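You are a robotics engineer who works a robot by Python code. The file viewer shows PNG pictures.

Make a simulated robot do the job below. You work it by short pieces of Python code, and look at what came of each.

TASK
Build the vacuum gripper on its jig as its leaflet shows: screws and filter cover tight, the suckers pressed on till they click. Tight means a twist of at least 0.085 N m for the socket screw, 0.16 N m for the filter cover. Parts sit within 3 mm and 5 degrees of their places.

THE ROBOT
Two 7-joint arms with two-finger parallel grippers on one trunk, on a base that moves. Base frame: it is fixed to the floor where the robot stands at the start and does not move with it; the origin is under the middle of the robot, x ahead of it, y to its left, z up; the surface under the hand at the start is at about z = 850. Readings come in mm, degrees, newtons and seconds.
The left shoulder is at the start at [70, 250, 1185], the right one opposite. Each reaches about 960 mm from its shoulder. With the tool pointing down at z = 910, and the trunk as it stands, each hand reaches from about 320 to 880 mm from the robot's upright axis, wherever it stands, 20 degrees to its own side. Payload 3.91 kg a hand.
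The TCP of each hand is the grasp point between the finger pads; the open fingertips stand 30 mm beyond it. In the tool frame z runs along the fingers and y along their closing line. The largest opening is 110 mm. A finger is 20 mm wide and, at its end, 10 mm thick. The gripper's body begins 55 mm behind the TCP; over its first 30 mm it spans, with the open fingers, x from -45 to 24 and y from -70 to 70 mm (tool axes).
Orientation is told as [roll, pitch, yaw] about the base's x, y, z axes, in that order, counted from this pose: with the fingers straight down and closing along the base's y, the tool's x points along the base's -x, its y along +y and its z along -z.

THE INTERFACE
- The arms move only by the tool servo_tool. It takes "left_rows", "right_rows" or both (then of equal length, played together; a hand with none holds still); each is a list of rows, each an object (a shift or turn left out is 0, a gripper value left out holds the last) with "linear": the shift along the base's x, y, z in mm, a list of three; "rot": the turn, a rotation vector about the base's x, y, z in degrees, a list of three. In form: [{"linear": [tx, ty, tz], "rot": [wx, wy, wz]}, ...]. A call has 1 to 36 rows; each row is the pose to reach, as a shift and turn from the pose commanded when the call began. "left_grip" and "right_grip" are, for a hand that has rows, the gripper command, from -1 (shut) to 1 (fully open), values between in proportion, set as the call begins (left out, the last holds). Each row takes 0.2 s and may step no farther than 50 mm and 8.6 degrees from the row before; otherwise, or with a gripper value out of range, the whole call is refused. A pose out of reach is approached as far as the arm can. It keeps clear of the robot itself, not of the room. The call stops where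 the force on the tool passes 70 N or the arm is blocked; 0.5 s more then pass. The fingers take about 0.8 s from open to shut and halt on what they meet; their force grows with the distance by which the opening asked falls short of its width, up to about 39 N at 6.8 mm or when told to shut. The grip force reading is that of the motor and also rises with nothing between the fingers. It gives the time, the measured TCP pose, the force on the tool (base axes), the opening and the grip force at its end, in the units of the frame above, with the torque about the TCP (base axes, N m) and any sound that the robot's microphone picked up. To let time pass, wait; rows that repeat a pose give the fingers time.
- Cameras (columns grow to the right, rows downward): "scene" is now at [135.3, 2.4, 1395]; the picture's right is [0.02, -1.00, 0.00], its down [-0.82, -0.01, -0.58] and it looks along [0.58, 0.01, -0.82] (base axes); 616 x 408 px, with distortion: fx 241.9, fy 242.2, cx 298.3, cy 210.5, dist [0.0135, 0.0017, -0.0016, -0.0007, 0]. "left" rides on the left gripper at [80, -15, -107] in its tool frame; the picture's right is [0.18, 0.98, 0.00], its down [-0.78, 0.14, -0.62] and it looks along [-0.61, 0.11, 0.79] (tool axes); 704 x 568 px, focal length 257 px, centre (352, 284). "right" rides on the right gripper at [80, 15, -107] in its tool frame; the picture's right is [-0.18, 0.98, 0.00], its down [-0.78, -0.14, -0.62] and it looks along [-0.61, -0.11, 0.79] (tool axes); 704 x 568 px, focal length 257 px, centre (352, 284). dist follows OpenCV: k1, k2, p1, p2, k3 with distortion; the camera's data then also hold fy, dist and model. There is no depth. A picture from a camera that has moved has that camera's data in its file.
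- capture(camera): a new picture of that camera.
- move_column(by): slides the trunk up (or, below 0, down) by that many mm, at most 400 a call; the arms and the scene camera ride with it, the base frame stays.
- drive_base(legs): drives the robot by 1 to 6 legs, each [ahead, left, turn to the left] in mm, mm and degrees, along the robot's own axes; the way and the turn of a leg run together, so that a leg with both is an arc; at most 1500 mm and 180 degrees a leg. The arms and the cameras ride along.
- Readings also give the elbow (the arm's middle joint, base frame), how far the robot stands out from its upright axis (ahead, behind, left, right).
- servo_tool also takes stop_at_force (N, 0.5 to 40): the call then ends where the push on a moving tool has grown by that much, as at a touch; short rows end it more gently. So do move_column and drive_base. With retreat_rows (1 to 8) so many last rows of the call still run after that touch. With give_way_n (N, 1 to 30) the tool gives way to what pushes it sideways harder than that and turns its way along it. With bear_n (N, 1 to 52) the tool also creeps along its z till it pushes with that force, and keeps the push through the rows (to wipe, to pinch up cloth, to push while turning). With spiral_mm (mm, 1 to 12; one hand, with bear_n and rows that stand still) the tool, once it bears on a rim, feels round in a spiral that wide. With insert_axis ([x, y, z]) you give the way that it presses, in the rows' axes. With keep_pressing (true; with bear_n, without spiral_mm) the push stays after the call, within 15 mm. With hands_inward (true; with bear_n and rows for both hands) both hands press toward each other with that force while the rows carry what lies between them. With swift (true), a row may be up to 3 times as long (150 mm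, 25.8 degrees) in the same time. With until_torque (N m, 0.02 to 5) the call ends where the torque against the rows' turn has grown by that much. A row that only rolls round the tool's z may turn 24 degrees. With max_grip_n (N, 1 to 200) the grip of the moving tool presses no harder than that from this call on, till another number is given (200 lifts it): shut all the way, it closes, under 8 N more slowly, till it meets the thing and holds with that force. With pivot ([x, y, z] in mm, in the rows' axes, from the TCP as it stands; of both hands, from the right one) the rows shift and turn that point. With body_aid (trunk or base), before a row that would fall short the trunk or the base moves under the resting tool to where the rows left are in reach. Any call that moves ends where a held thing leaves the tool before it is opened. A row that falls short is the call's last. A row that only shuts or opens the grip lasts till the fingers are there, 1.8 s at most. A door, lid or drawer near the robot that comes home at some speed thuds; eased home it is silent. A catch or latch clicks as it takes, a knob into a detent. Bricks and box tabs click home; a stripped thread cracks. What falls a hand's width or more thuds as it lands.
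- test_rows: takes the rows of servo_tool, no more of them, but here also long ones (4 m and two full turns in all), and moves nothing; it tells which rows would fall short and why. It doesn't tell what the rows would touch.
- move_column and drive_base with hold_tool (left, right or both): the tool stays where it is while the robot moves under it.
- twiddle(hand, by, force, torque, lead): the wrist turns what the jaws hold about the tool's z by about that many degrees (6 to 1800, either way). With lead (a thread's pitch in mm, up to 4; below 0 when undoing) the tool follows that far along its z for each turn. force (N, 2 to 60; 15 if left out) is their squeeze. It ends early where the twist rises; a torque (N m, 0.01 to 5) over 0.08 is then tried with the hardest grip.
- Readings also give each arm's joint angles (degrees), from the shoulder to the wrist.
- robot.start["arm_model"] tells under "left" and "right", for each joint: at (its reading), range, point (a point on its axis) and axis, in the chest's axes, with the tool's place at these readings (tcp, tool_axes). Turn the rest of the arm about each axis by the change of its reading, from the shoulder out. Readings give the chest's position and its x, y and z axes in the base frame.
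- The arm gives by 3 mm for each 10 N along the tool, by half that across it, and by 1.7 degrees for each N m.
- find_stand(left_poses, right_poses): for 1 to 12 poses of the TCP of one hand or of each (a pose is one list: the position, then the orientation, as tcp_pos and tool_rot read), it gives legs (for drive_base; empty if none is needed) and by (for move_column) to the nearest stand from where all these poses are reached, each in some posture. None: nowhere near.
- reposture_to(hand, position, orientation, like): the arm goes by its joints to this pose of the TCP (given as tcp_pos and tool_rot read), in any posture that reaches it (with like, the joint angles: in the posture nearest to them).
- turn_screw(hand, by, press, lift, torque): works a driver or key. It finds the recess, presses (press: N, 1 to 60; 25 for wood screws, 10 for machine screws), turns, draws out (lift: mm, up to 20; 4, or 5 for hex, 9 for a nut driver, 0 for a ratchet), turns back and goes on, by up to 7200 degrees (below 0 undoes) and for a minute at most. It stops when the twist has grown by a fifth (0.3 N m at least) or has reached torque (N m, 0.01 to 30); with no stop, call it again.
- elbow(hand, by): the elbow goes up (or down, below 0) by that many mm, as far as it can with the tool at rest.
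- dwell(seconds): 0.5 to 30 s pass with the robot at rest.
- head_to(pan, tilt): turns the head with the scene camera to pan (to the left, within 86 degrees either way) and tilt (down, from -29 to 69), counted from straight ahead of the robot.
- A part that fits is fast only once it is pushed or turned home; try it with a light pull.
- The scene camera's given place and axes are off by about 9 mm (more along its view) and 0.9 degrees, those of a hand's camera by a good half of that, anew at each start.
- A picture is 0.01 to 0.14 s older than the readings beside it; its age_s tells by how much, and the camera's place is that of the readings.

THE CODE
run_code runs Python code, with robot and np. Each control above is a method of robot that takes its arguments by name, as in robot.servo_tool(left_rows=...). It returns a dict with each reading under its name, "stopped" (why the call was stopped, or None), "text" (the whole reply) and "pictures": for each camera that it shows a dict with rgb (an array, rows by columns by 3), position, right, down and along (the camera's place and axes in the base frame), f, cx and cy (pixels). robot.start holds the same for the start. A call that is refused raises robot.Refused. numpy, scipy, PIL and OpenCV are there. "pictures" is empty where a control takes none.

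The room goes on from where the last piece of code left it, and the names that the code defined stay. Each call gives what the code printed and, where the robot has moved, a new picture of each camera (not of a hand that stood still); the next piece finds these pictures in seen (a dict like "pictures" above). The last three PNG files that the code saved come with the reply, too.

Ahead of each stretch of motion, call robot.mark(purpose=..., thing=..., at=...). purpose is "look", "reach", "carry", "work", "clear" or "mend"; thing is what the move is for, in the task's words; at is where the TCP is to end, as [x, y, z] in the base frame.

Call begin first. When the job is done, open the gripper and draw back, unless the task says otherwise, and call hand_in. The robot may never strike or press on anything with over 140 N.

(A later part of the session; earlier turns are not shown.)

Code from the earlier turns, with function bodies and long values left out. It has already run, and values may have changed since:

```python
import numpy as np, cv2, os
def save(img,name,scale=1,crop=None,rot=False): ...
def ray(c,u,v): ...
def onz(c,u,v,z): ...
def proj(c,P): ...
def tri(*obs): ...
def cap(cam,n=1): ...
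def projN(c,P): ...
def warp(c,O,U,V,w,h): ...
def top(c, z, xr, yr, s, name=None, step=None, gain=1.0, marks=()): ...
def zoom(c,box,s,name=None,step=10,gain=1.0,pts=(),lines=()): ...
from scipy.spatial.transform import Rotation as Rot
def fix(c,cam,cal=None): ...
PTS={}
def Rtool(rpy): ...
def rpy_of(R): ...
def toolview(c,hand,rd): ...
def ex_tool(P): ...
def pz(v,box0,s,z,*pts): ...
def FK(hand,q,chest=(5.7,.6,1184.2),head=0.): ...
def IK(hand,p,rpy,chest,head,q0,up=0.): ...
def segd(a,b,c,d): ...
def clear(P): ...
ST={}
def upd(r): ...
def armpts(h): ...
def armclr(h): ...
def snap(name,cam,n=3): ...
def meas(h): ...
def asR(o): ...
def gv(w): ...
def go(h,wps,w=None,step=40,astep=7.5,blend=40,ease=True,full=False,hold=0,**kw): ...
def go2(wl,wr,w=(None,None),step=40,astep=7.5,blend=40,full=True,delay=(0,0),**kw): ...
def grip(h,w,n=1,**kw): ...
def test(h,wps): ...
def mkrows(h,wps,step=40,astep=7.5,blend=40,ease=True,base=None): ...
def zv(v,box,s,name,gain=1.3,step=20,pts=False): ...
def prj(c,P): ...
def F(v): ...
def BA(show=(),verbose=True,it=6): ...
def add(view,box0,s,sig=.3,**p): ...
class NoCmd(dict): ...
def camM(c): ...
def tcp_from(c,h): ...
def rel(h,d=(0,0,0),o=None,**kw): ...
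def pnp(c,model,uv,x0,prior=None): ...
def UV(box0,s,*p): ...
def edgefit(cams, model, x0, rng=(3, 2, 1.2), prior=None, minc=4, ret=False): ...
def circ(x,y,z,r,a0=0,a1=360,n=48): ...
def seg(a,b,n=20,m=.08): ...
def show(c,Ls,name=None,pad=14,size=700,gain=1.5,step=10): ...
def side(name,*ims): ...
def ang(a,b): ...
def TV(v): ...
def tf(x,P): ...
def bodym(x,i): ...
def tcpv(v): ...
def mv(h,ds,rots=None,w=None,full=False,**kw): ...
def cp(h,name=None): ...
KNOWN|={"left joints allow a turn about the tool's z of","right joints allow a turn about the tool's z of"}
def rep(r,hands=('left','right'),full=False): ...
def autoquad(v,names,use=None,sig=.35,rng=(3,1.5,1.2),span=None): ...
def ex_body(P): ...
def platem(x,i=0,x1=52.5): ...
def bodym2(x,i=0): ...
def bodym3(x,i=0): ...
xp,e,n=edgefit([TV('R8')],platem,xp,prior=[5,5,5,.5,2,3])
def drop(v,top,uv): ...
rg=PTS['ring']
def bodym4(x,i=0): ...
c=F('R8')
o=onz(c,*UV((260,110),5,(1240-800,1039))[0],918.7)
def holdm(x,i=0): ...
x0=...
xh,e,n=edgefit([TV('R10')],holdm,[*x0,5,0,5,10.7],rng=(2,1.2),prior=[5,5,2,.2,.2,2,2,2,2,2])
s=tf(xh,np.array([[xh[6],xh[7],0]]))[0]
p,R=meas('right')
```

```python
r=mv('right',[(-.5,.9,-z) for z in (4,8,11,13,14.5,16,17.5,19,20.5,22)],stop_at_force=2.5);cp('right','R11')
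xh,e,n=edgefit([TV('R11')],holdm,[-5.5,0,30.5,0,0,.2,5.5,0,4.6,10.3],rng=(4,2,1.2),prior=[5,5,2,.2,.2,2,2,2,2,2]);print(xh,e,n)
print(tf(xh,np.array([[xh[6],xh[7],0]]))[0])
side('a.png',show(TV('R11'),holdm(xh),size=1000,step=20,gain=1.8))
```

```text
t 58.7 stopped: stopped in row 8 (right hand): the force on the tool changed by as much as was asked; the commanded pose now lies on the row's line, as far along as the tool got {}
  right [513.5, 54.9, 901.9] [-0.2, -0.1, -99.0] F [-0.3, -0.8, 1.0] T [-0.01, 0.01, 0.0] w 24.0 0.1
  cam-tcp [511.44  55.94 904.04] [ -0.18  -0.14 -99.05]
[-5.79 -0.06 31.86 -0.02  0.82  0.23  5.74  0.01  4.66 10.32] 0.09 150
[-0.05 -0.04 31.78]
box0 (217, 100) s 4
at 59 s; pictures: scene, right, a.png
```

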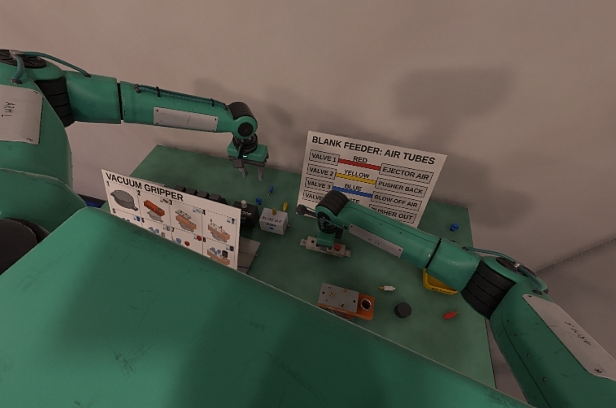

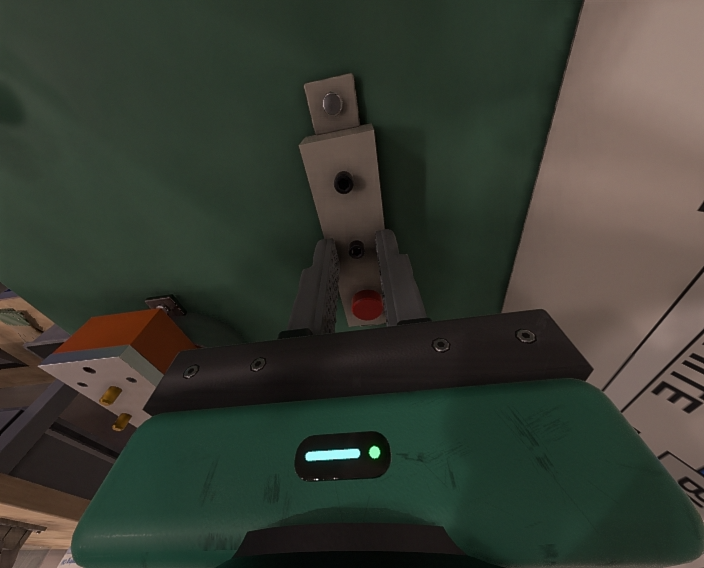

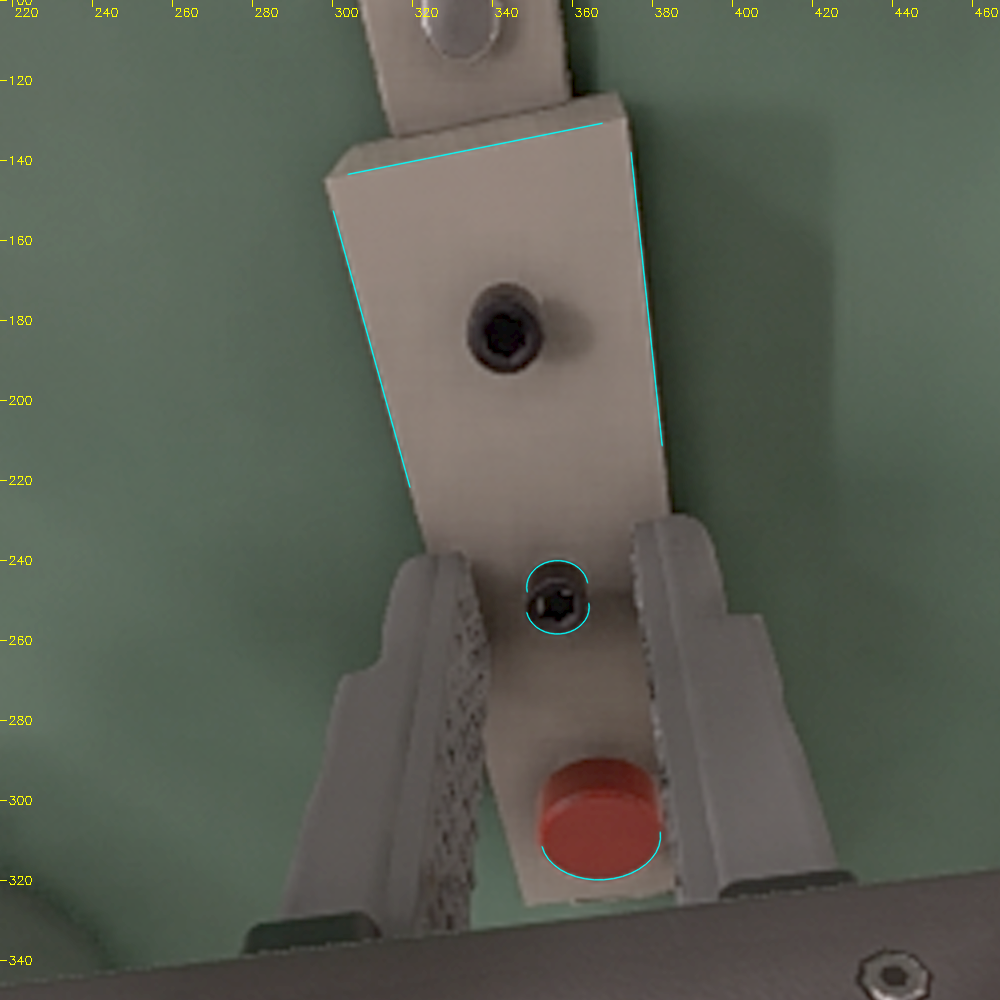

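```python
r=grip('right',0);snap('R12','right')
robot.mark(purpose="carry",thing="socket screw",at=[326.5,-32.7,958])
p,R=meas('right')
r=go('right',[(p+[0,0,45],None),(p+[0,0,100],None),([326.5,-32.7,1000],-99),([326.5,-32.7,982],None)],step=30,blend=30,full=True);cp('right','R13')
side('a.png',zv('R12',(320,200,400,300),8,None,gain=1.8),zv('R13',(320,200,400,300),8,None,gain=1.8))
zv('R13',(260,60,440,320),4,'b.png',gain=1.6)
```

```text
t 59.3 stopped: None {'right_mean force': [0.01, -0.16, 0.39]}
  right [512.6, 54.6, 901.5] [-0.2, -0.1, -99.0] F [0.3, 0.6, 0.5] T [0.01, -0.02, 0.02] w 8.1 38.8
t 62.1 stopped: None {}
  right [324.5, -32.7, 983.5] [0.0, 0.0, -99.0] F [0.6, 0.4, 0.1] T [0.01, 0.04, -0.02] w 8.0 38.8
    q [50.8, 29.8, -91.5, 123.8, -130.1, 91.5, -4.7] elbow [217.3, -387.8, 1176.5] clr 353 [210.0, -200.0]
  cam-tcp [324.1  -30.73 983.22] [  0.03   0.05 -99.1 ]
at 62 s; pictures: scene, right, a.png, b.png
```

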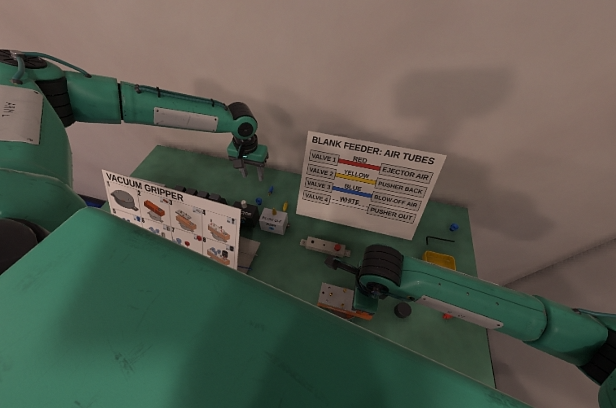

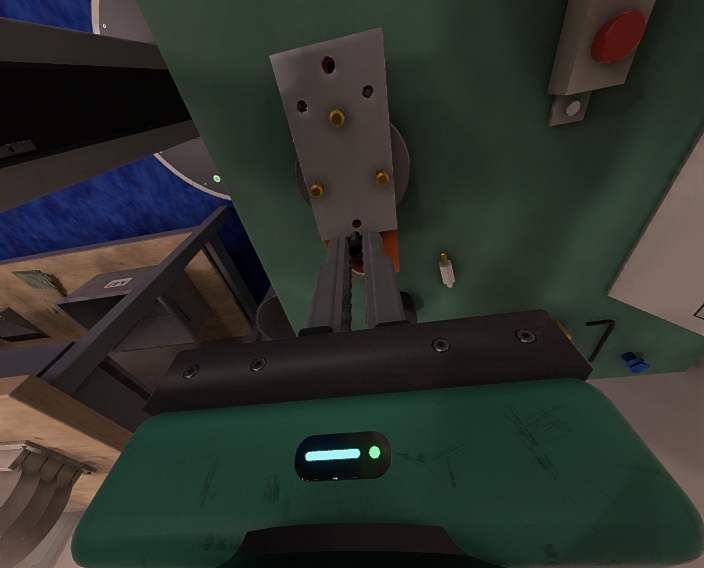

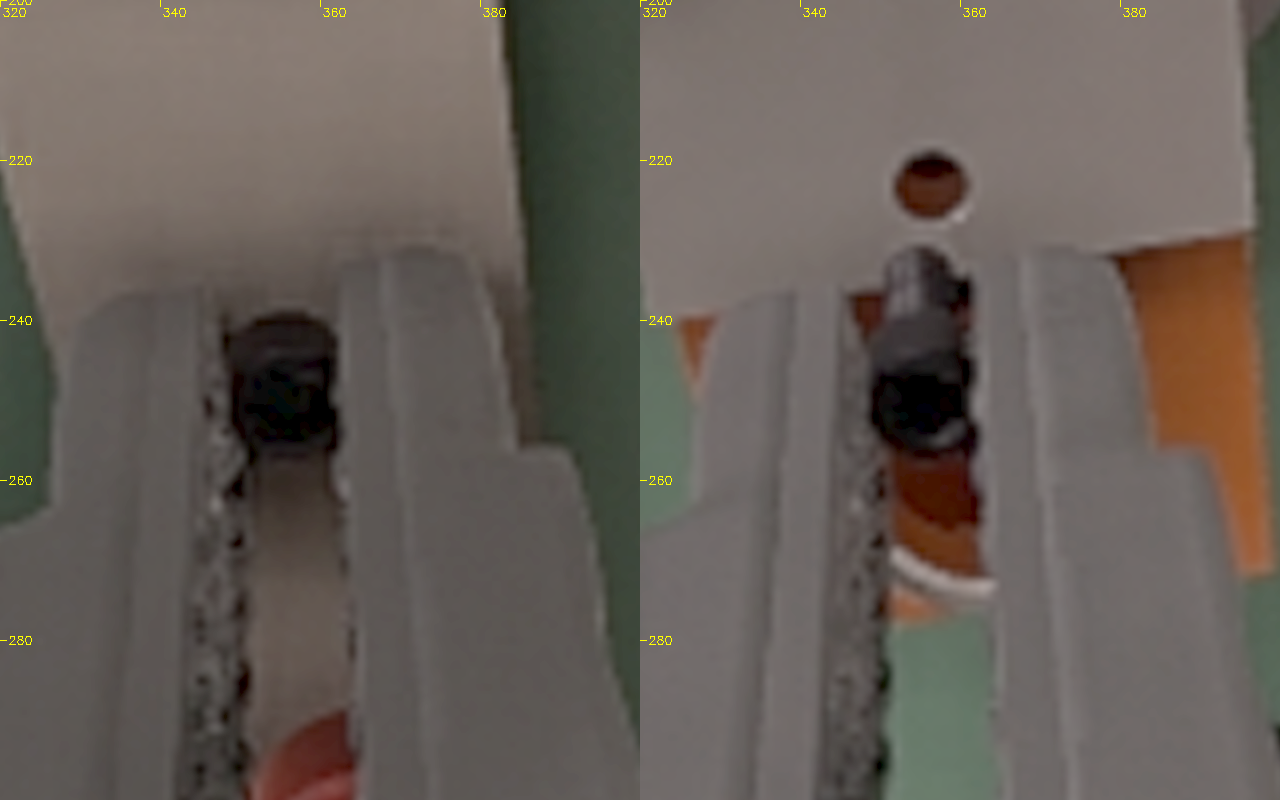

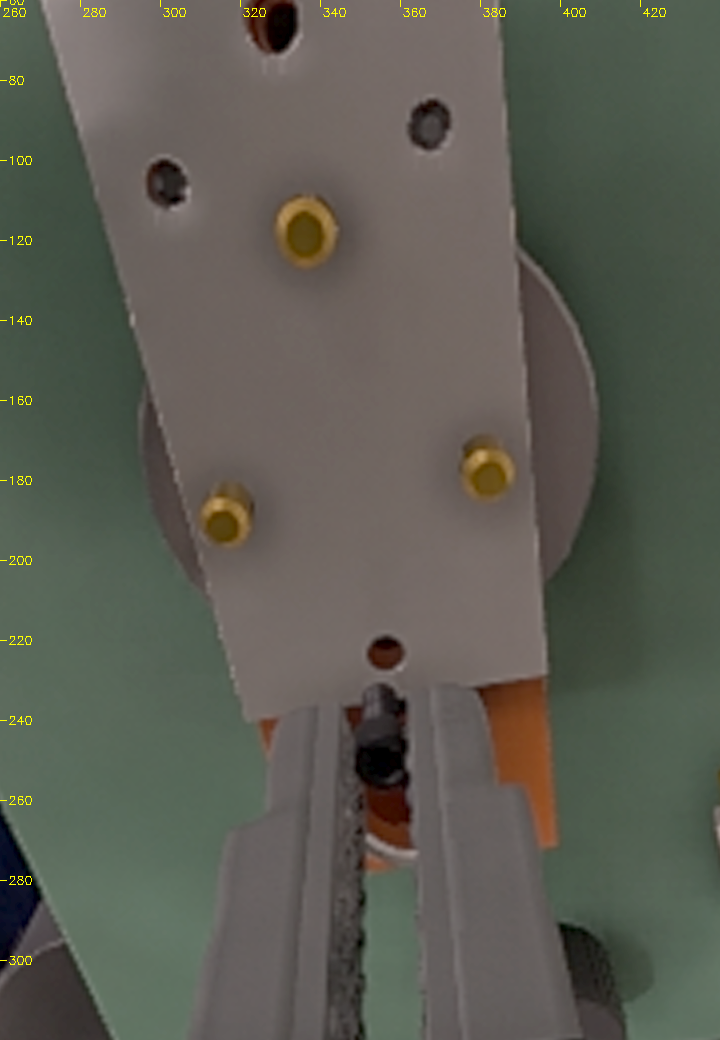

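```python
c=TV('R13')
print('axis px',[proj(c,[0,0,z]).round(1).tolist() for z in (26,32,44,48)],'tip front',[proj(c,[2.7,0,z]).round(1).tolist() for z in (42,44,46,48)])
print('head',onz(c,355.2,250,26),'corners',onz(c,345.3,236.3,29.3),onz(c,361.8,232.5,29.3))
def platem2(x,i=0): return [tf(x,L) for L in [seg([52.5,-28,0],[-52.5,-28,0],40),seg([52.5,28,0],[-52.5,28,0],40),seg([52.5,-28,0],[52.5,28,0]),seg([-52.5,16,0],[-52.5,28,0],8),circ(-43.5,0,0,3.2,n=20),circ(29.5,18,0,2.8,n=20),circ(29.5,-18,0,2.8,n=20),circ(43.5,0,0,3.2,n=20)]]
xp,e,n=edgefit([c],platem2,[43,2,63.5,0,0,0],rng=(4,2,1.2),prior=[5,5,5,.3,.3,3]);print(xp,e,n,tf(xp,np.array([[-43.5,0,0]])))
print('hole',onz(c,356.3,223.1,xp[2]))
side('a.png',show(c,platem2(xp)+[circ(0,-.5,46,2.8),circ(0,-.5,26,4.6)],size=1100,step=20,pad=5))
```

```text
axis px [[356.3, 251.4], [356.2, 246.2], [356.1, 236.8], [356.0, 233.8]] tip front [[355.4, 234.5], [355.4, 233.1], [355.4, 231.6], [355.3, 230.2]]
head [ 1.06 -0.49 26.  ] corners [ 9.21 -4.92 29.3 ] [ 9.95  4.92 29.3 ]
[43.04  0.42 64.42  0.    0.02  0.15] 0.17 194 [[-0.46  0.31 64.44]]
hole [-0.2   0.29 64.42]
box0 (199, 7) s 4
at 62 s; pictures: a.png
```

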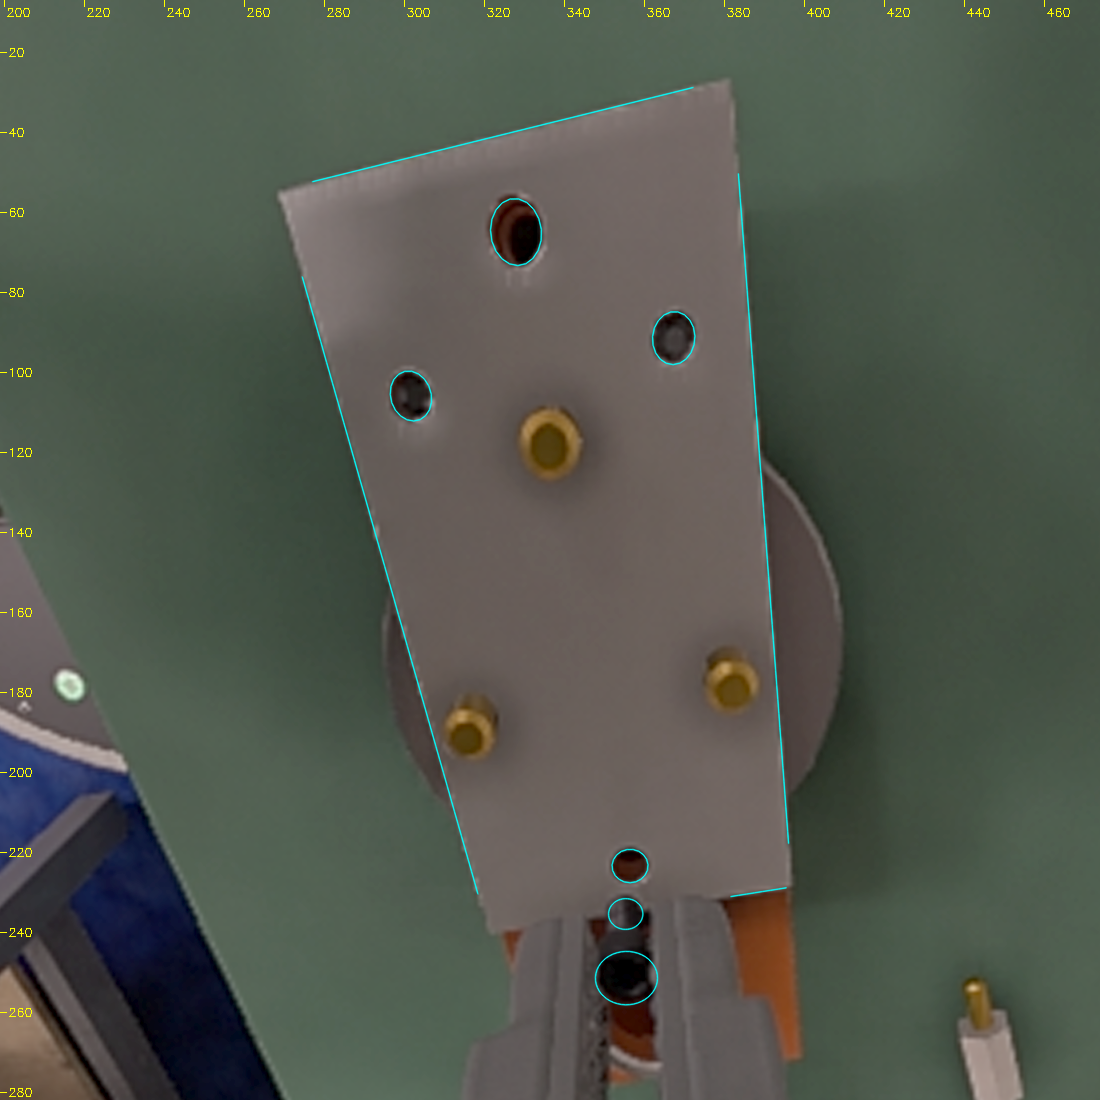

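```python
r=mv('right',[(.55,-.8,-z) for z in (4,8,12,14,16,18,20,22,24,26,28,30,32)],stop_at_force=2.5);cp('right','R14')
def platefit(v,x0,model=platem2,rng=(4,2,1.2)):
    xp,e,n=edgefit([TV(v)],model,x0,rng=rng,prior=[5,5,5,.3,.3,3]);print('plate in tool',xp,e,n,'H1',tf(xp,np.array([-43.5,0,0])),'H2',tf(xp,np.array([43.5,0,0])));return xp
xp=platefit('R14',[44,0,ST['right_tcp_pos'][2]-919,0,0,0])
zv('R14',(300,180,420,300),8,'a.png',gain=1.8)
```

```text
t 65.0 stopped: stopped in row 12 (right hand): the force on the tool changed by as much as was asked; the commanded pose now lies on the row's line, as far along as the tool got {}
  right [327.3, -33.7, 956.5] [0.0, -0.1, -99.0] F [-0.7, -1.1, -1.0] T [-0.04, 0.04, 0.02] w 8.1 38.4
  cam-tcp [326.78 -32.59 958.26] [  0.09  -0.13 -99.09]
plate in tool [43.96 -0.36 37.26  0.11 -0.1  -0.18] 0.16 191 H1 [ 0.46 -0.23 37.19] H2 [87.46 -0.5  37.34]
at 65 s; pictures: scene, right, a.png
```

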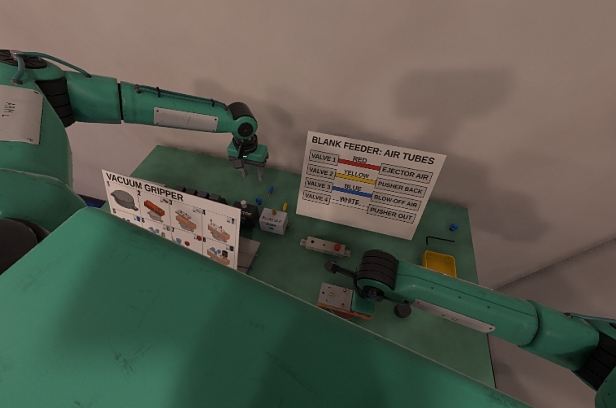

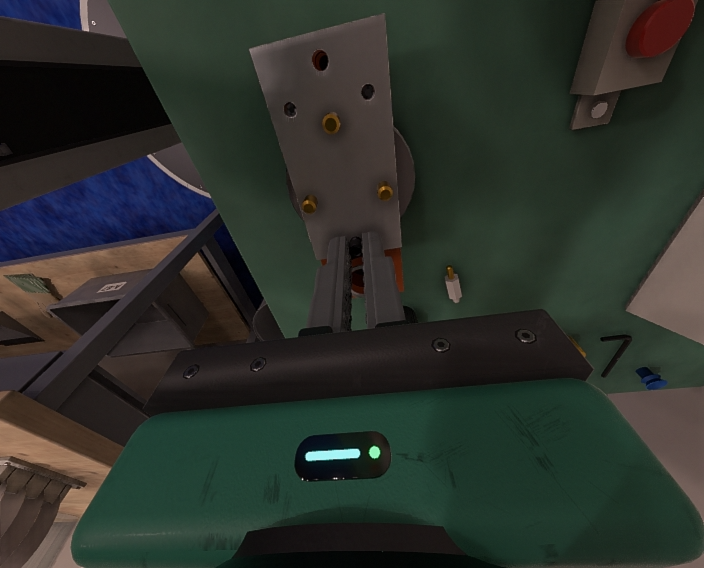

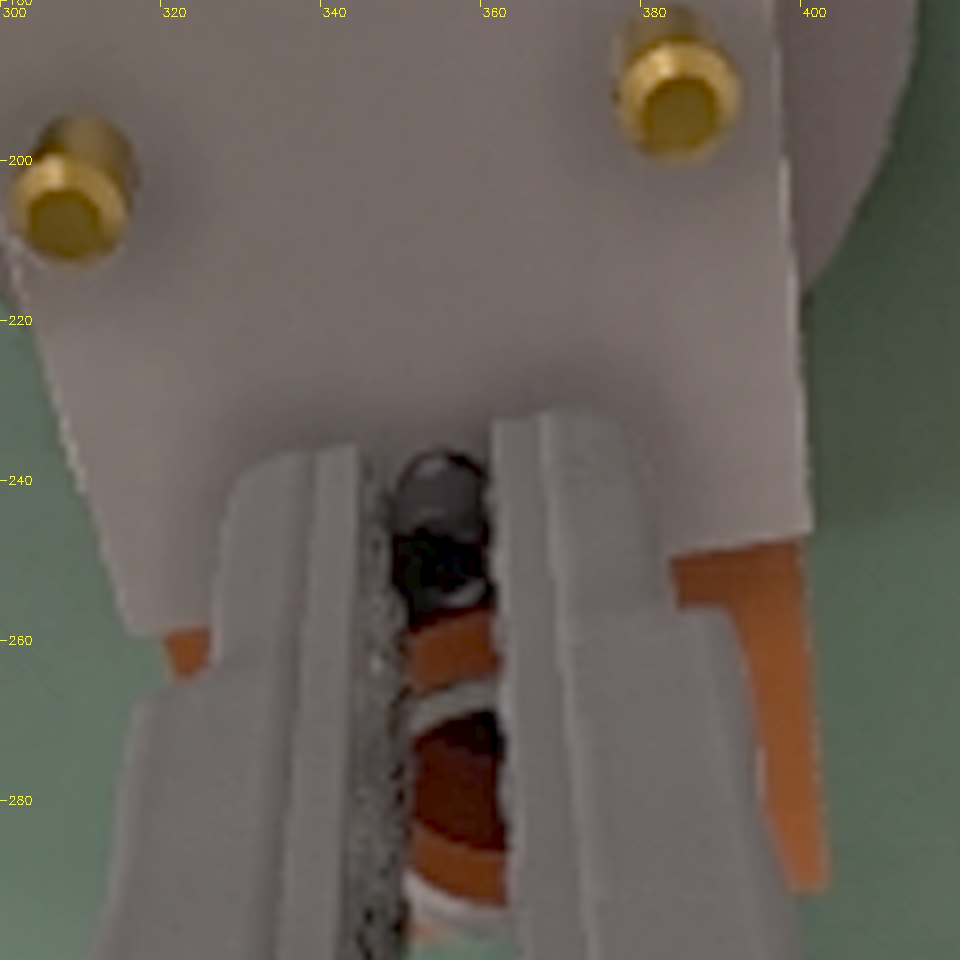

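```python
robot.mark(purpose="work",thing="socket screw",at=[326.8,-33.2,952])
r=robot.twiddle(hand='right',by=720,force=15,torque=0.12,lead=1.0);rep(r,'right',True);cp('right','R15')
zv('R15',(300,180,420,300),8,'a.png',gain=1.8)
```

```text
t 90.6 stopped: None {'right_mean force': [-0.5, 0.6, -0.64], 'fingers rolled': 720.0, 'strokes': 5}
  right [325.5, -32.5, 954.0] [0.3, -0.2, 79.5] F [-0.4, 0.2, -1.1] T [0.02, -0.01, 0.05] w 15.6 0.1
    q [11.5, 18.8, -52.6, 120.5, -157.8, 110.8, 143.3] elbow [62.9, -268.5, 1030.1] clr 349 None
  cam-tcp [326.83 -32.66 954.95] [ 0.1  -0.2  79.33]
at 91 s; pictures: scene, right, a.png
```

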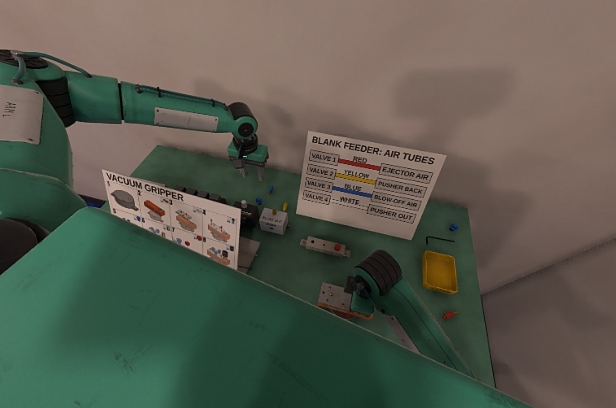

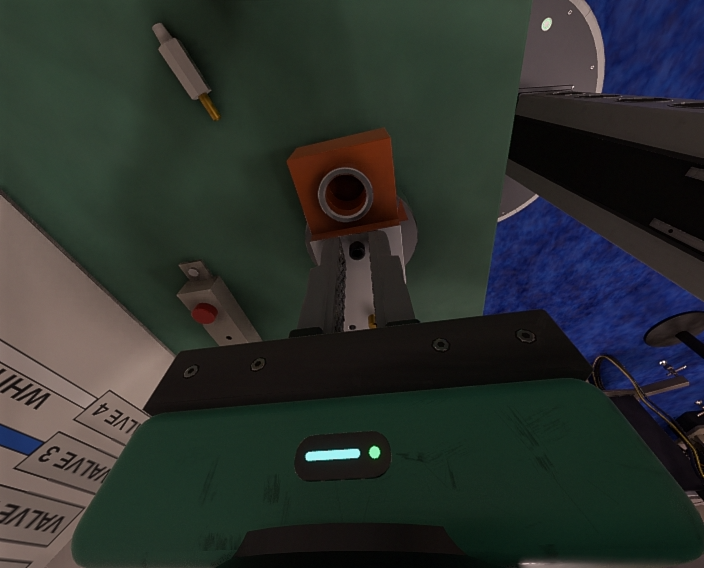

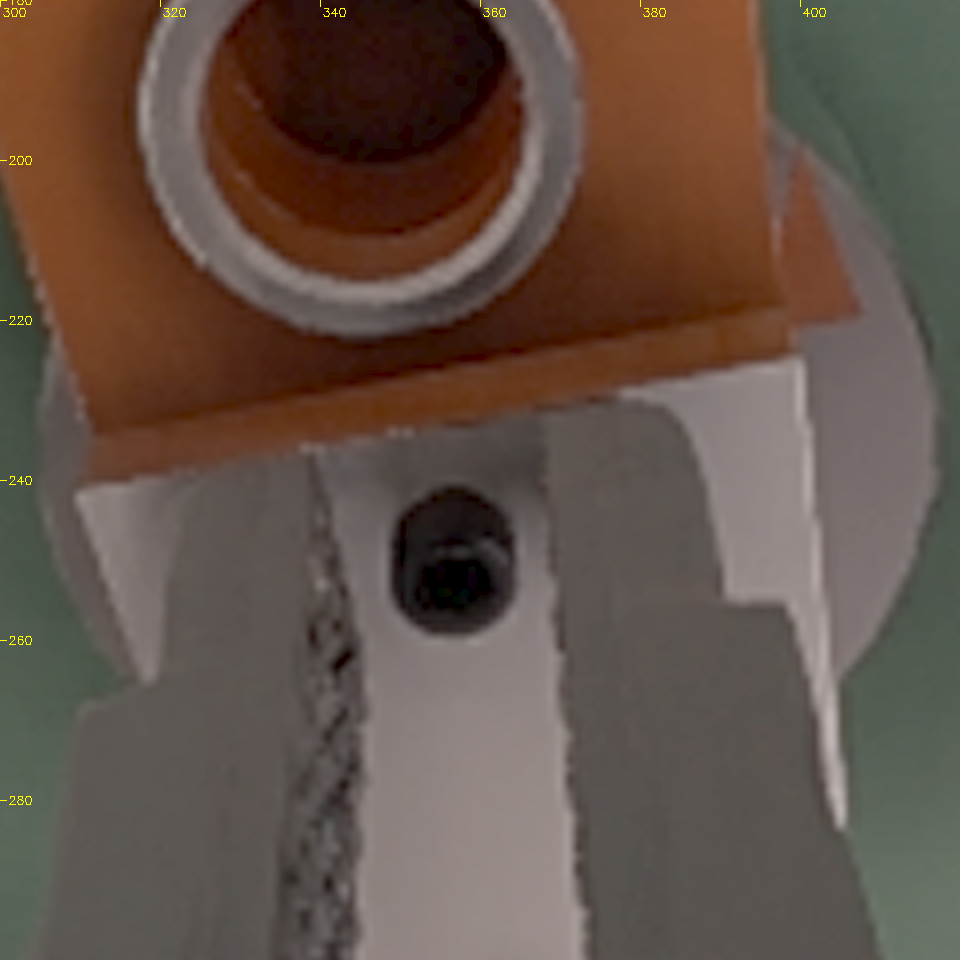

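```python
def asm_guess(h):
    # plate frame (x to the dowel end, z down) in the tool frame, from the readings
    p,R=meas(h);Rp=Rtool([0,0,-99.1]);return np.r_[R.T@(np.array([333.5,10.1,919.3])-p),Rot.from_matrix(R.T@Rp).as_euler('xyz',degrees=True)]
def endm(x,i=0): return [tf(x,L) for L in [seg([-52.5,-28,0],[-52.5,28,0],30),seg([-52.5,-28,0],[-35,-28,0],12),seg([-52.5,28,0],[-35,28,0],12),seg([-97.5,-28,8],[-54,-28,8]),seg([-97.5,28,8],[-54,28,8]),seg([-97.5,-28,8],[-97.5,28,8])]]
xp=platefit('R15',asm_guess('right'),endm)
def headfit(v,xp,hx,h0=8):
    c=TV(v);ce=tf(xp,np.array([hx,0,0.]))
    m=lambda x,i=0:[circ(ce[0]+x[1],ce[1]+x[2],ce[2]-x[0]+.5,x[3],110,270,20),circ(ce[0]+x[1],ce[1]+x[2],ce[2]-x[0]+6,x[3],-70,90,20)]
    x,e,n=edgefit([c],m,[h0,0,0,4.7],rng=(3,1.5,1.2),prior=[10,.01,1,.3]);print('head top over plate',x,e,n,'plate z in tool',ce[2].round(2));return m(x)
hm=headfit('R15',xp,-43.5)
side('a.png',show(TV('R15'),endm(xp)+hm,size=1000,step=20,gain=1.8))
c=TV('R14');print('before',37.19-[z for z in np.arange(20,35,.05) if proj(c,[.46-4.7,-.23,z+.5])[1]<256.9][0])
```

```text
plate in tool [-45.14   0.85  35.2   -0.27   0.21 178.78] 0.16 118 H1 [-1.65 -0.08 35.36] H2 [-88.63   1.78  35.04]
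head top over plate [ 8.74  0.   -0.01  4.8 ] 0.08 44 plate z in tool 35.36
box0 (263, 117) s 6
before 11.089999999999911
at 91 s; pictures: a.png
```

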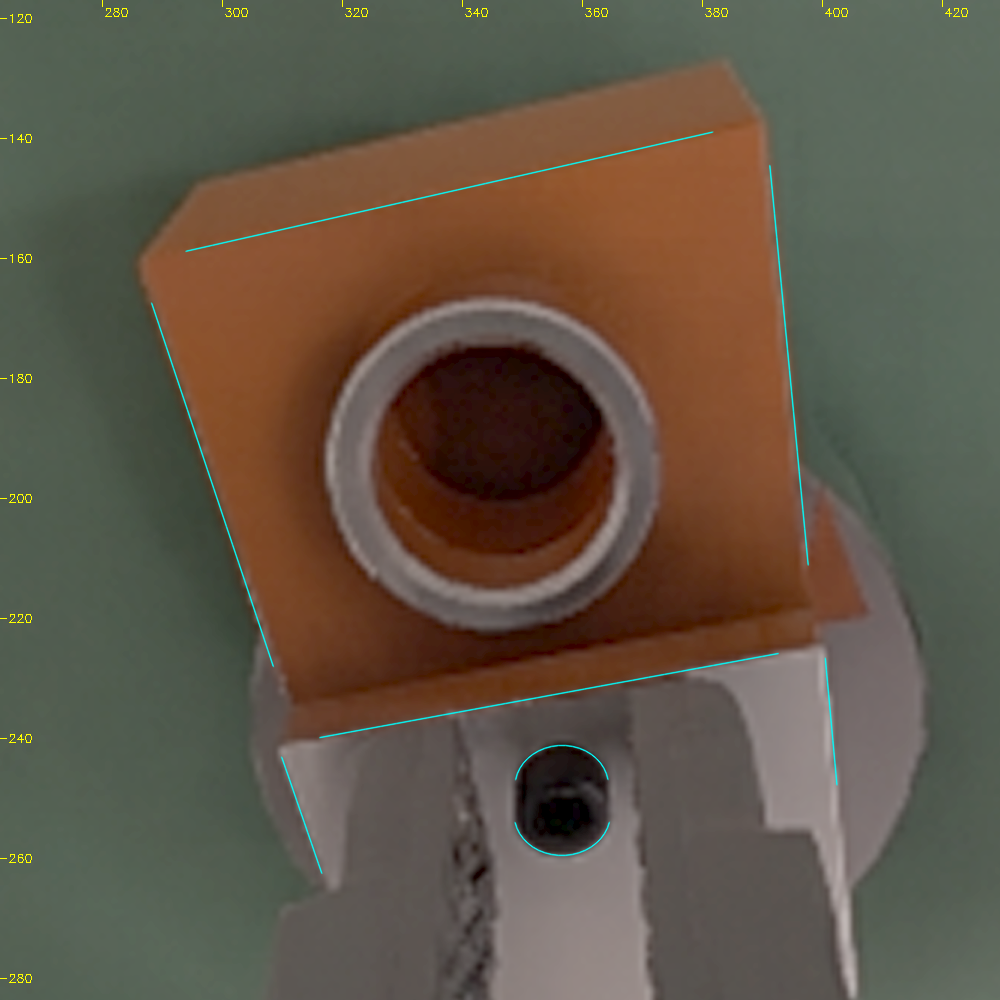

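```python
r=rep(robot.elbow(hand='right',by=230),'right',True);snap('R16','right')
xp=platefit('R16',xp,endm)
```

```text
t 92.3 stopped: None {'right hand out of reach, approached as far as the arm can': 'row 1'}
  right [325.7, -32.8, 955.4] [0.3, -0.2, 79.5] F [0.8, -0.2, 0.3] T [-0.01, 0.04, 0.0] w 15.6 0.1
    q [44.7, 29.8, -88.5, 120.6, -134.5, 91.3, 172.5] elbow [196.5, -378.7, 1149.8] clr 349 None
plate in tool [-44.26   0.97  35.12   0.04   0.29 178.62] 0.19 120 H1 [-0.78 -0.08 35.34] H2 [-87.75   2.02  34.9 ]
at 92 s; pictures: scene
```

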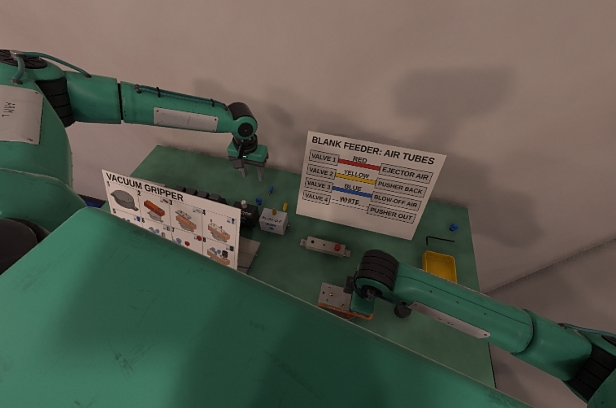

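```python
def roll(h,deg,w=None,per=22,dz=0,pre=0,post=0,d=(0,0),**kw):
    n=int(np.ceil(abs(deg)/per));f=np.r_[np.zeros(pre),np.arange(1,n+1)/n,np.ones(post)]
    return mv(h,[(d[0]*t,d[1]*t,dz*t) for t in f],[(0,0,deg*t) for t in f],w=w,**kw)
r=roll('right',271,full=True);snap('R17','right')
def sidem(x,i=0): return [tf(x,L) for L in [seg([52.5,-28,0],[-20,-28,0],30),seg([52.5,28,0],[-10,28,0],30),seg([52.5,-28,0],[52.5,28,0]),circ(29.5,18,0,2.8,n=20),circ(29.5,-18,0,2.8,n=20),circ(43.5,0,0,3.2,n=20),seg([-97.5,-28,8],[-97.5,28,8])]]
xp=platefit('R17',asm_guess('right'),sidem);hm=headfit('R17',xp,-43.5)
side('a.png',show(TV('R17'),sidem(xp)+hm,size=1100,step=20,gain=1.8))
```

```text
t 95.5 stopped: None {}
  right [326.1, -32.9, 954.9] [-0.1, -0.1, -9.2] F [-0.6, -0.6, 0.2] T [0.02, -0.02, 0.04] w 15.6 0.1
    q [82.3, 17.4, -129.2, 120.6, -121.2, 60.0, -74.0] elbow [341.3, -348.5, 1338.9] clr 348 [300.0, -110.0]
plate in tool [-1.01 43.19 35.29 -0.01  0.1  89.93] 0.09 166 H1 [-1.06 -0.31 35.37] H2 [-0.96 86.69 35.22]
head top over plate [ 8.98  0.   -0.34  4.83] 0.1 44 plate z in tool 35.37
box0 (213, 42) s 3
at 96 s; pictures: scene, right, a.png
```

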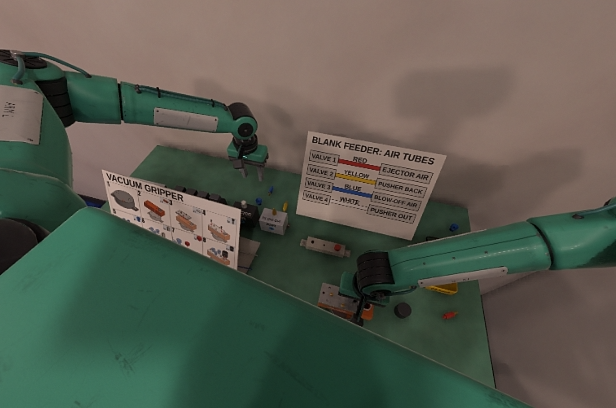

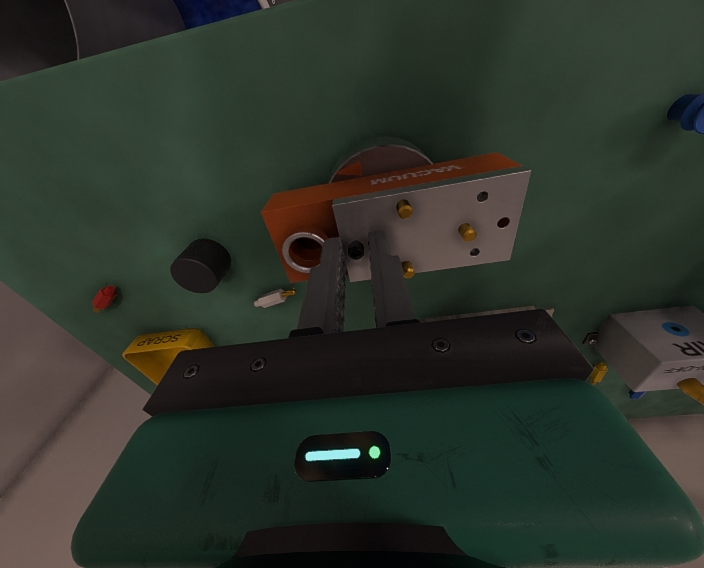

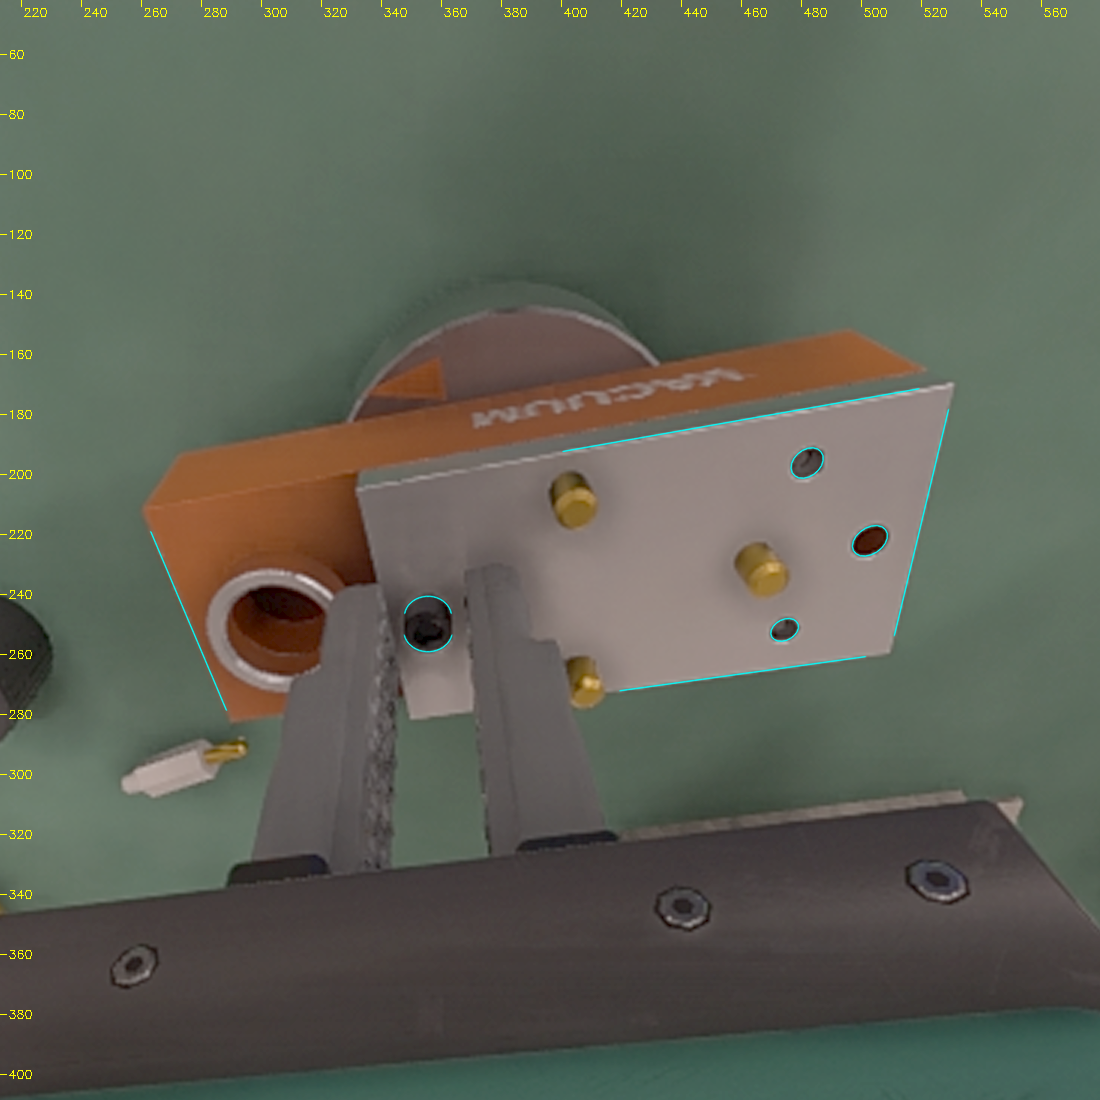

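```python
r=robot.twiddle(hand='right',by=1440,force=15,torque=0.13,lead=0.35);rep(r,'right',True);cp('right','R18')
print([l for l in r['text'].split('\n') if l.split(':')[0] not in KNOWN])
zv('R18',(300,180,420,300),8,'a.png',gain=1.8)
```

```text
t 155.7 stopped: None {'right_mean force': [0.37, 0.45, 0.31], 'fingers rolled': 1230.0, 'strokes': 11}
  right [325.4, -33.3, 955.2] [-0.1, 0.2, 67.3] F [-0.9, -0.3, -1.0] T [0.0, -0.04, 0.01] w 16.7 0.1
    q [13.3, 20.1, -54.9, 120.6, -156.4, 110.1, 157.8] elbow [67.5, -278.3, 1035.0] clr 348 None
  cam-tcp [327.02 -31.61 953.9 ] [-0.1   0.09 67.31]
['left_mean force: [-0.11, 0.35, 0.05]', 'right_mean force: [0.37, 0.45, 0.31]', 'fingers rolled: 1230.0', 'strokes: 11']
at 156 s; pictures: scene, right, a.png
```

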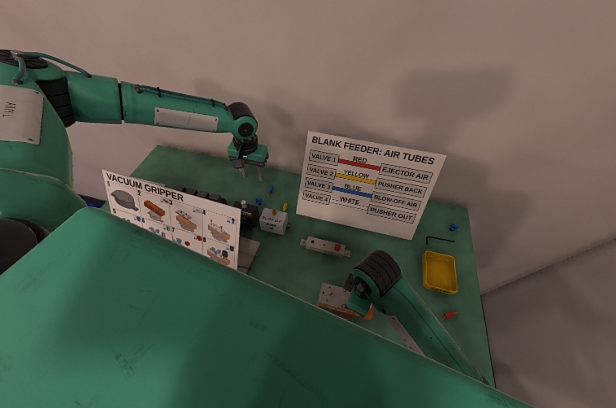

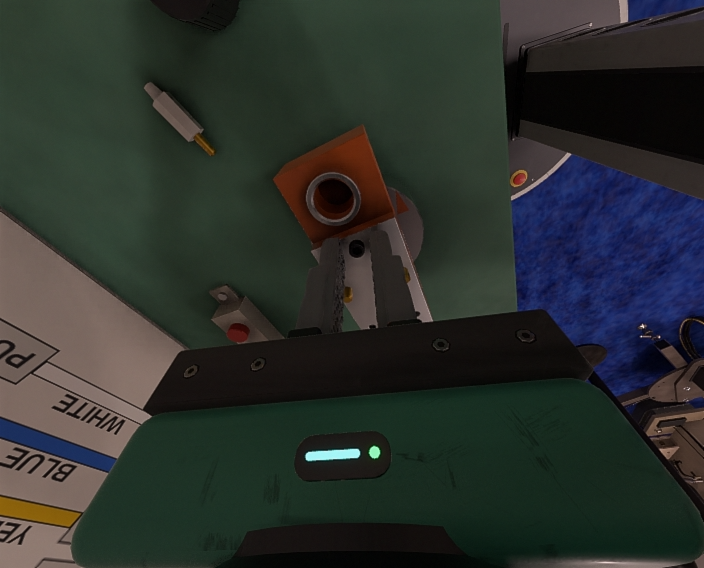

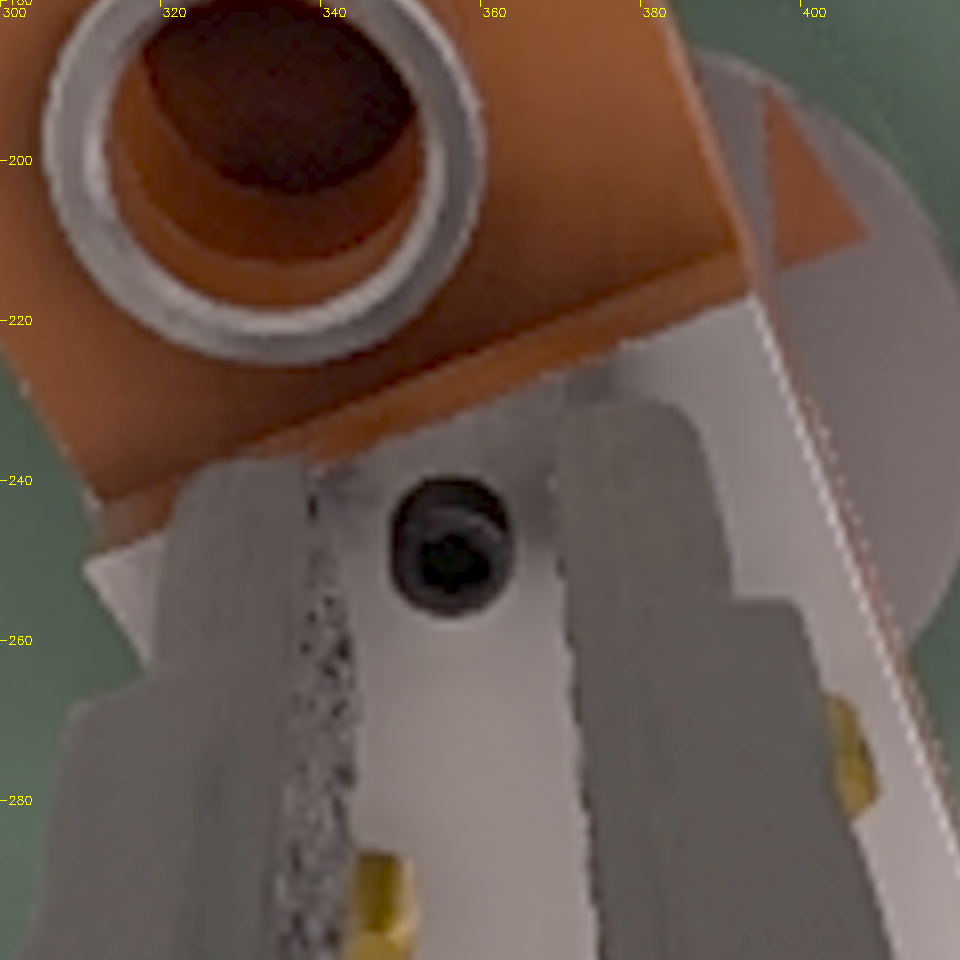

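```python
xp=platefit('R18',asm_guess('right'),endm);hm=headfit('R18',xp,-43.5,6.5)
side('a.png',show(TV('R18'),endm(xp)+hm,size=900,step=20,gain=1.8),zv('R18',(341,234,371,264),30,None,gain=2.4,step=5))
```

```text
plate in tool [-43.76   9.94  34.58   0.1    0.14 166.66] 0.23 110 H1 [-1.43 -0.1  34.69] H2 [-86.09  19.97  34.48]
head top over plate [ 5.93  0.   -0.16  4.68] 0.06 44 plate z in tool 34.69
box0 (250, 112) s 5
at 156 s; pictures: a.png
```

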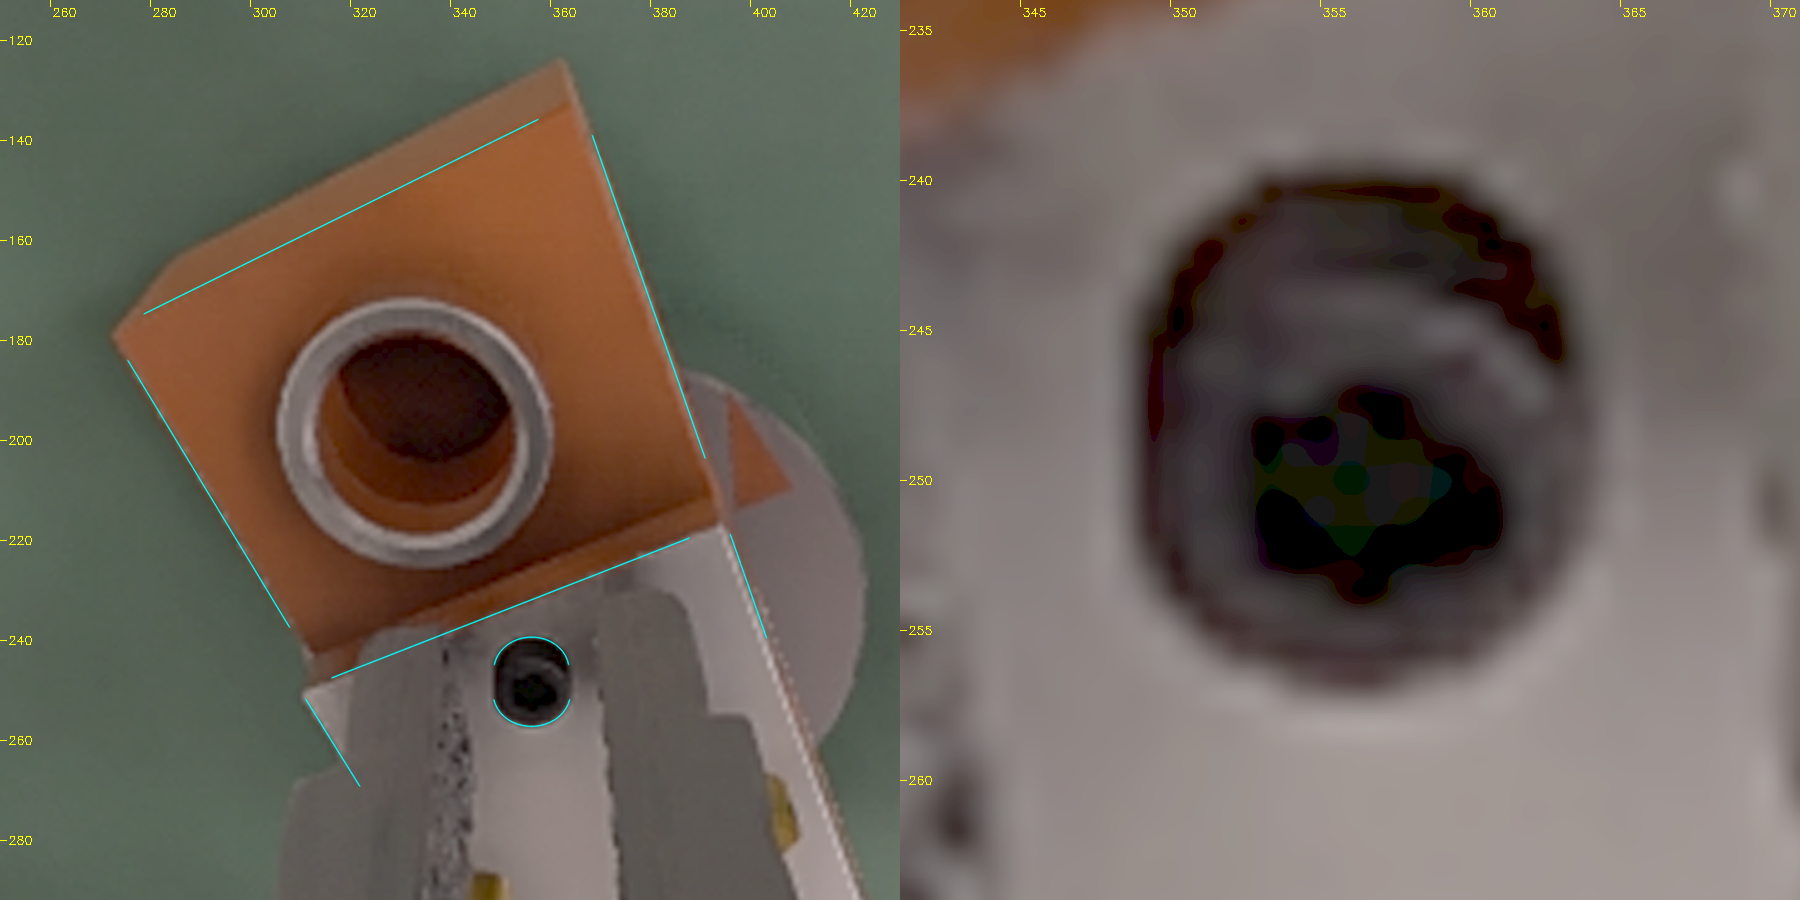

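```python
n=11;f=np.arange(1,n+1)/n
r=mv('right',[(0,0,0)]*(n-1)+[(0,0,-.6),(0,0,-1.2)],[(0,0,232.7*t) for t in f]+[(0,0,232.7)],full=True);snap('R19','right')
def anym(x,i=0): return [tf(x,L) for L in [seg([52.5,-28,0],[-25,-28,0],30),seg([52.5,28,0],[-25,28,0],30),seg([52.5,-28,0],[52.5,28,0]),circ(29.5,18,0,2.8,n=20),circ(29.5,-18,0,2.8,n=20),circ(43.5,0,0,3.2,n=20)]]
xp=platefit('R19',asm_guess('right'),anym);hm=headfit('R19',xp,-43.5,6)
r=grip('right',0,max_grip_n=200)
r=roll('right',-84,per=4,until_torque=0.12,full=True)
print([l for l in r['text'].split('\n') if l.split(':')[0] not in KNOWN]);snap('R20','right')
side('a.png',zv('R19',(341,234,371,264),24,None,gain=2.4,step=5),zv('R20',(341,234,371,264),24,None,gain=2.4,step=5))
```

```text
t 158.3 stopped: None {}
  right [326.7, -31.8, 952.8] [-0.5, 0.0, -60.2] F [-0.2, -0.1, -0.6] T [0.0, -0.01, 0.04] w 16.7 0.0
    q [66.6, 25.9, -112.2, 120.2, -125.5, 75.2, -34.1] elbow [283.1, -382.0, 1252.8] clr 346 [250.0, -160.0]
plate in tool [32.42 27.27 34.12 -0.48  0.15 38.71] 0.13 146 H1 [-1.53  0.06 34.24] H2 [66.36 54.47 34.01]
head top over plate [ 6.26  0.   -0.19  4.75] 0.09 44 plate z in tool 34.24
t 158.9 stopped: None {'right_mean force': [-0.22, -0.13, -0.15]}
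  right [326.7, -32.2, 953.2] [-0.1, -0.1, -60.2] F [-0.7, 0.4, 0.3] T [0.0, -0.02, 0.0] w 7.6 39.0
t 159.9 stopped: stopped in row 3 (right hand): the torque grew by the amount asked; the commanded pose is now the measured one {}
  right [326.7, -32.3, 953.2] [-0.1, 0.0, -65.0] F [-0.8, 2.7, 0.2] T [0.04, -0.01, 0.02] w 7.6 39.3
    q [65.6, 26.5, -111.2, 120.5, -126.2, 75.9, -29.9] elbow [277.7, -387.3, 1247.2] clr 347 [250.0, -170.0]
['stopped in row 3 (right hand): the torque grew by the amount asked; the commanded pose is now the measured one']
at 160 s; pictures: scene, right, a.png
```

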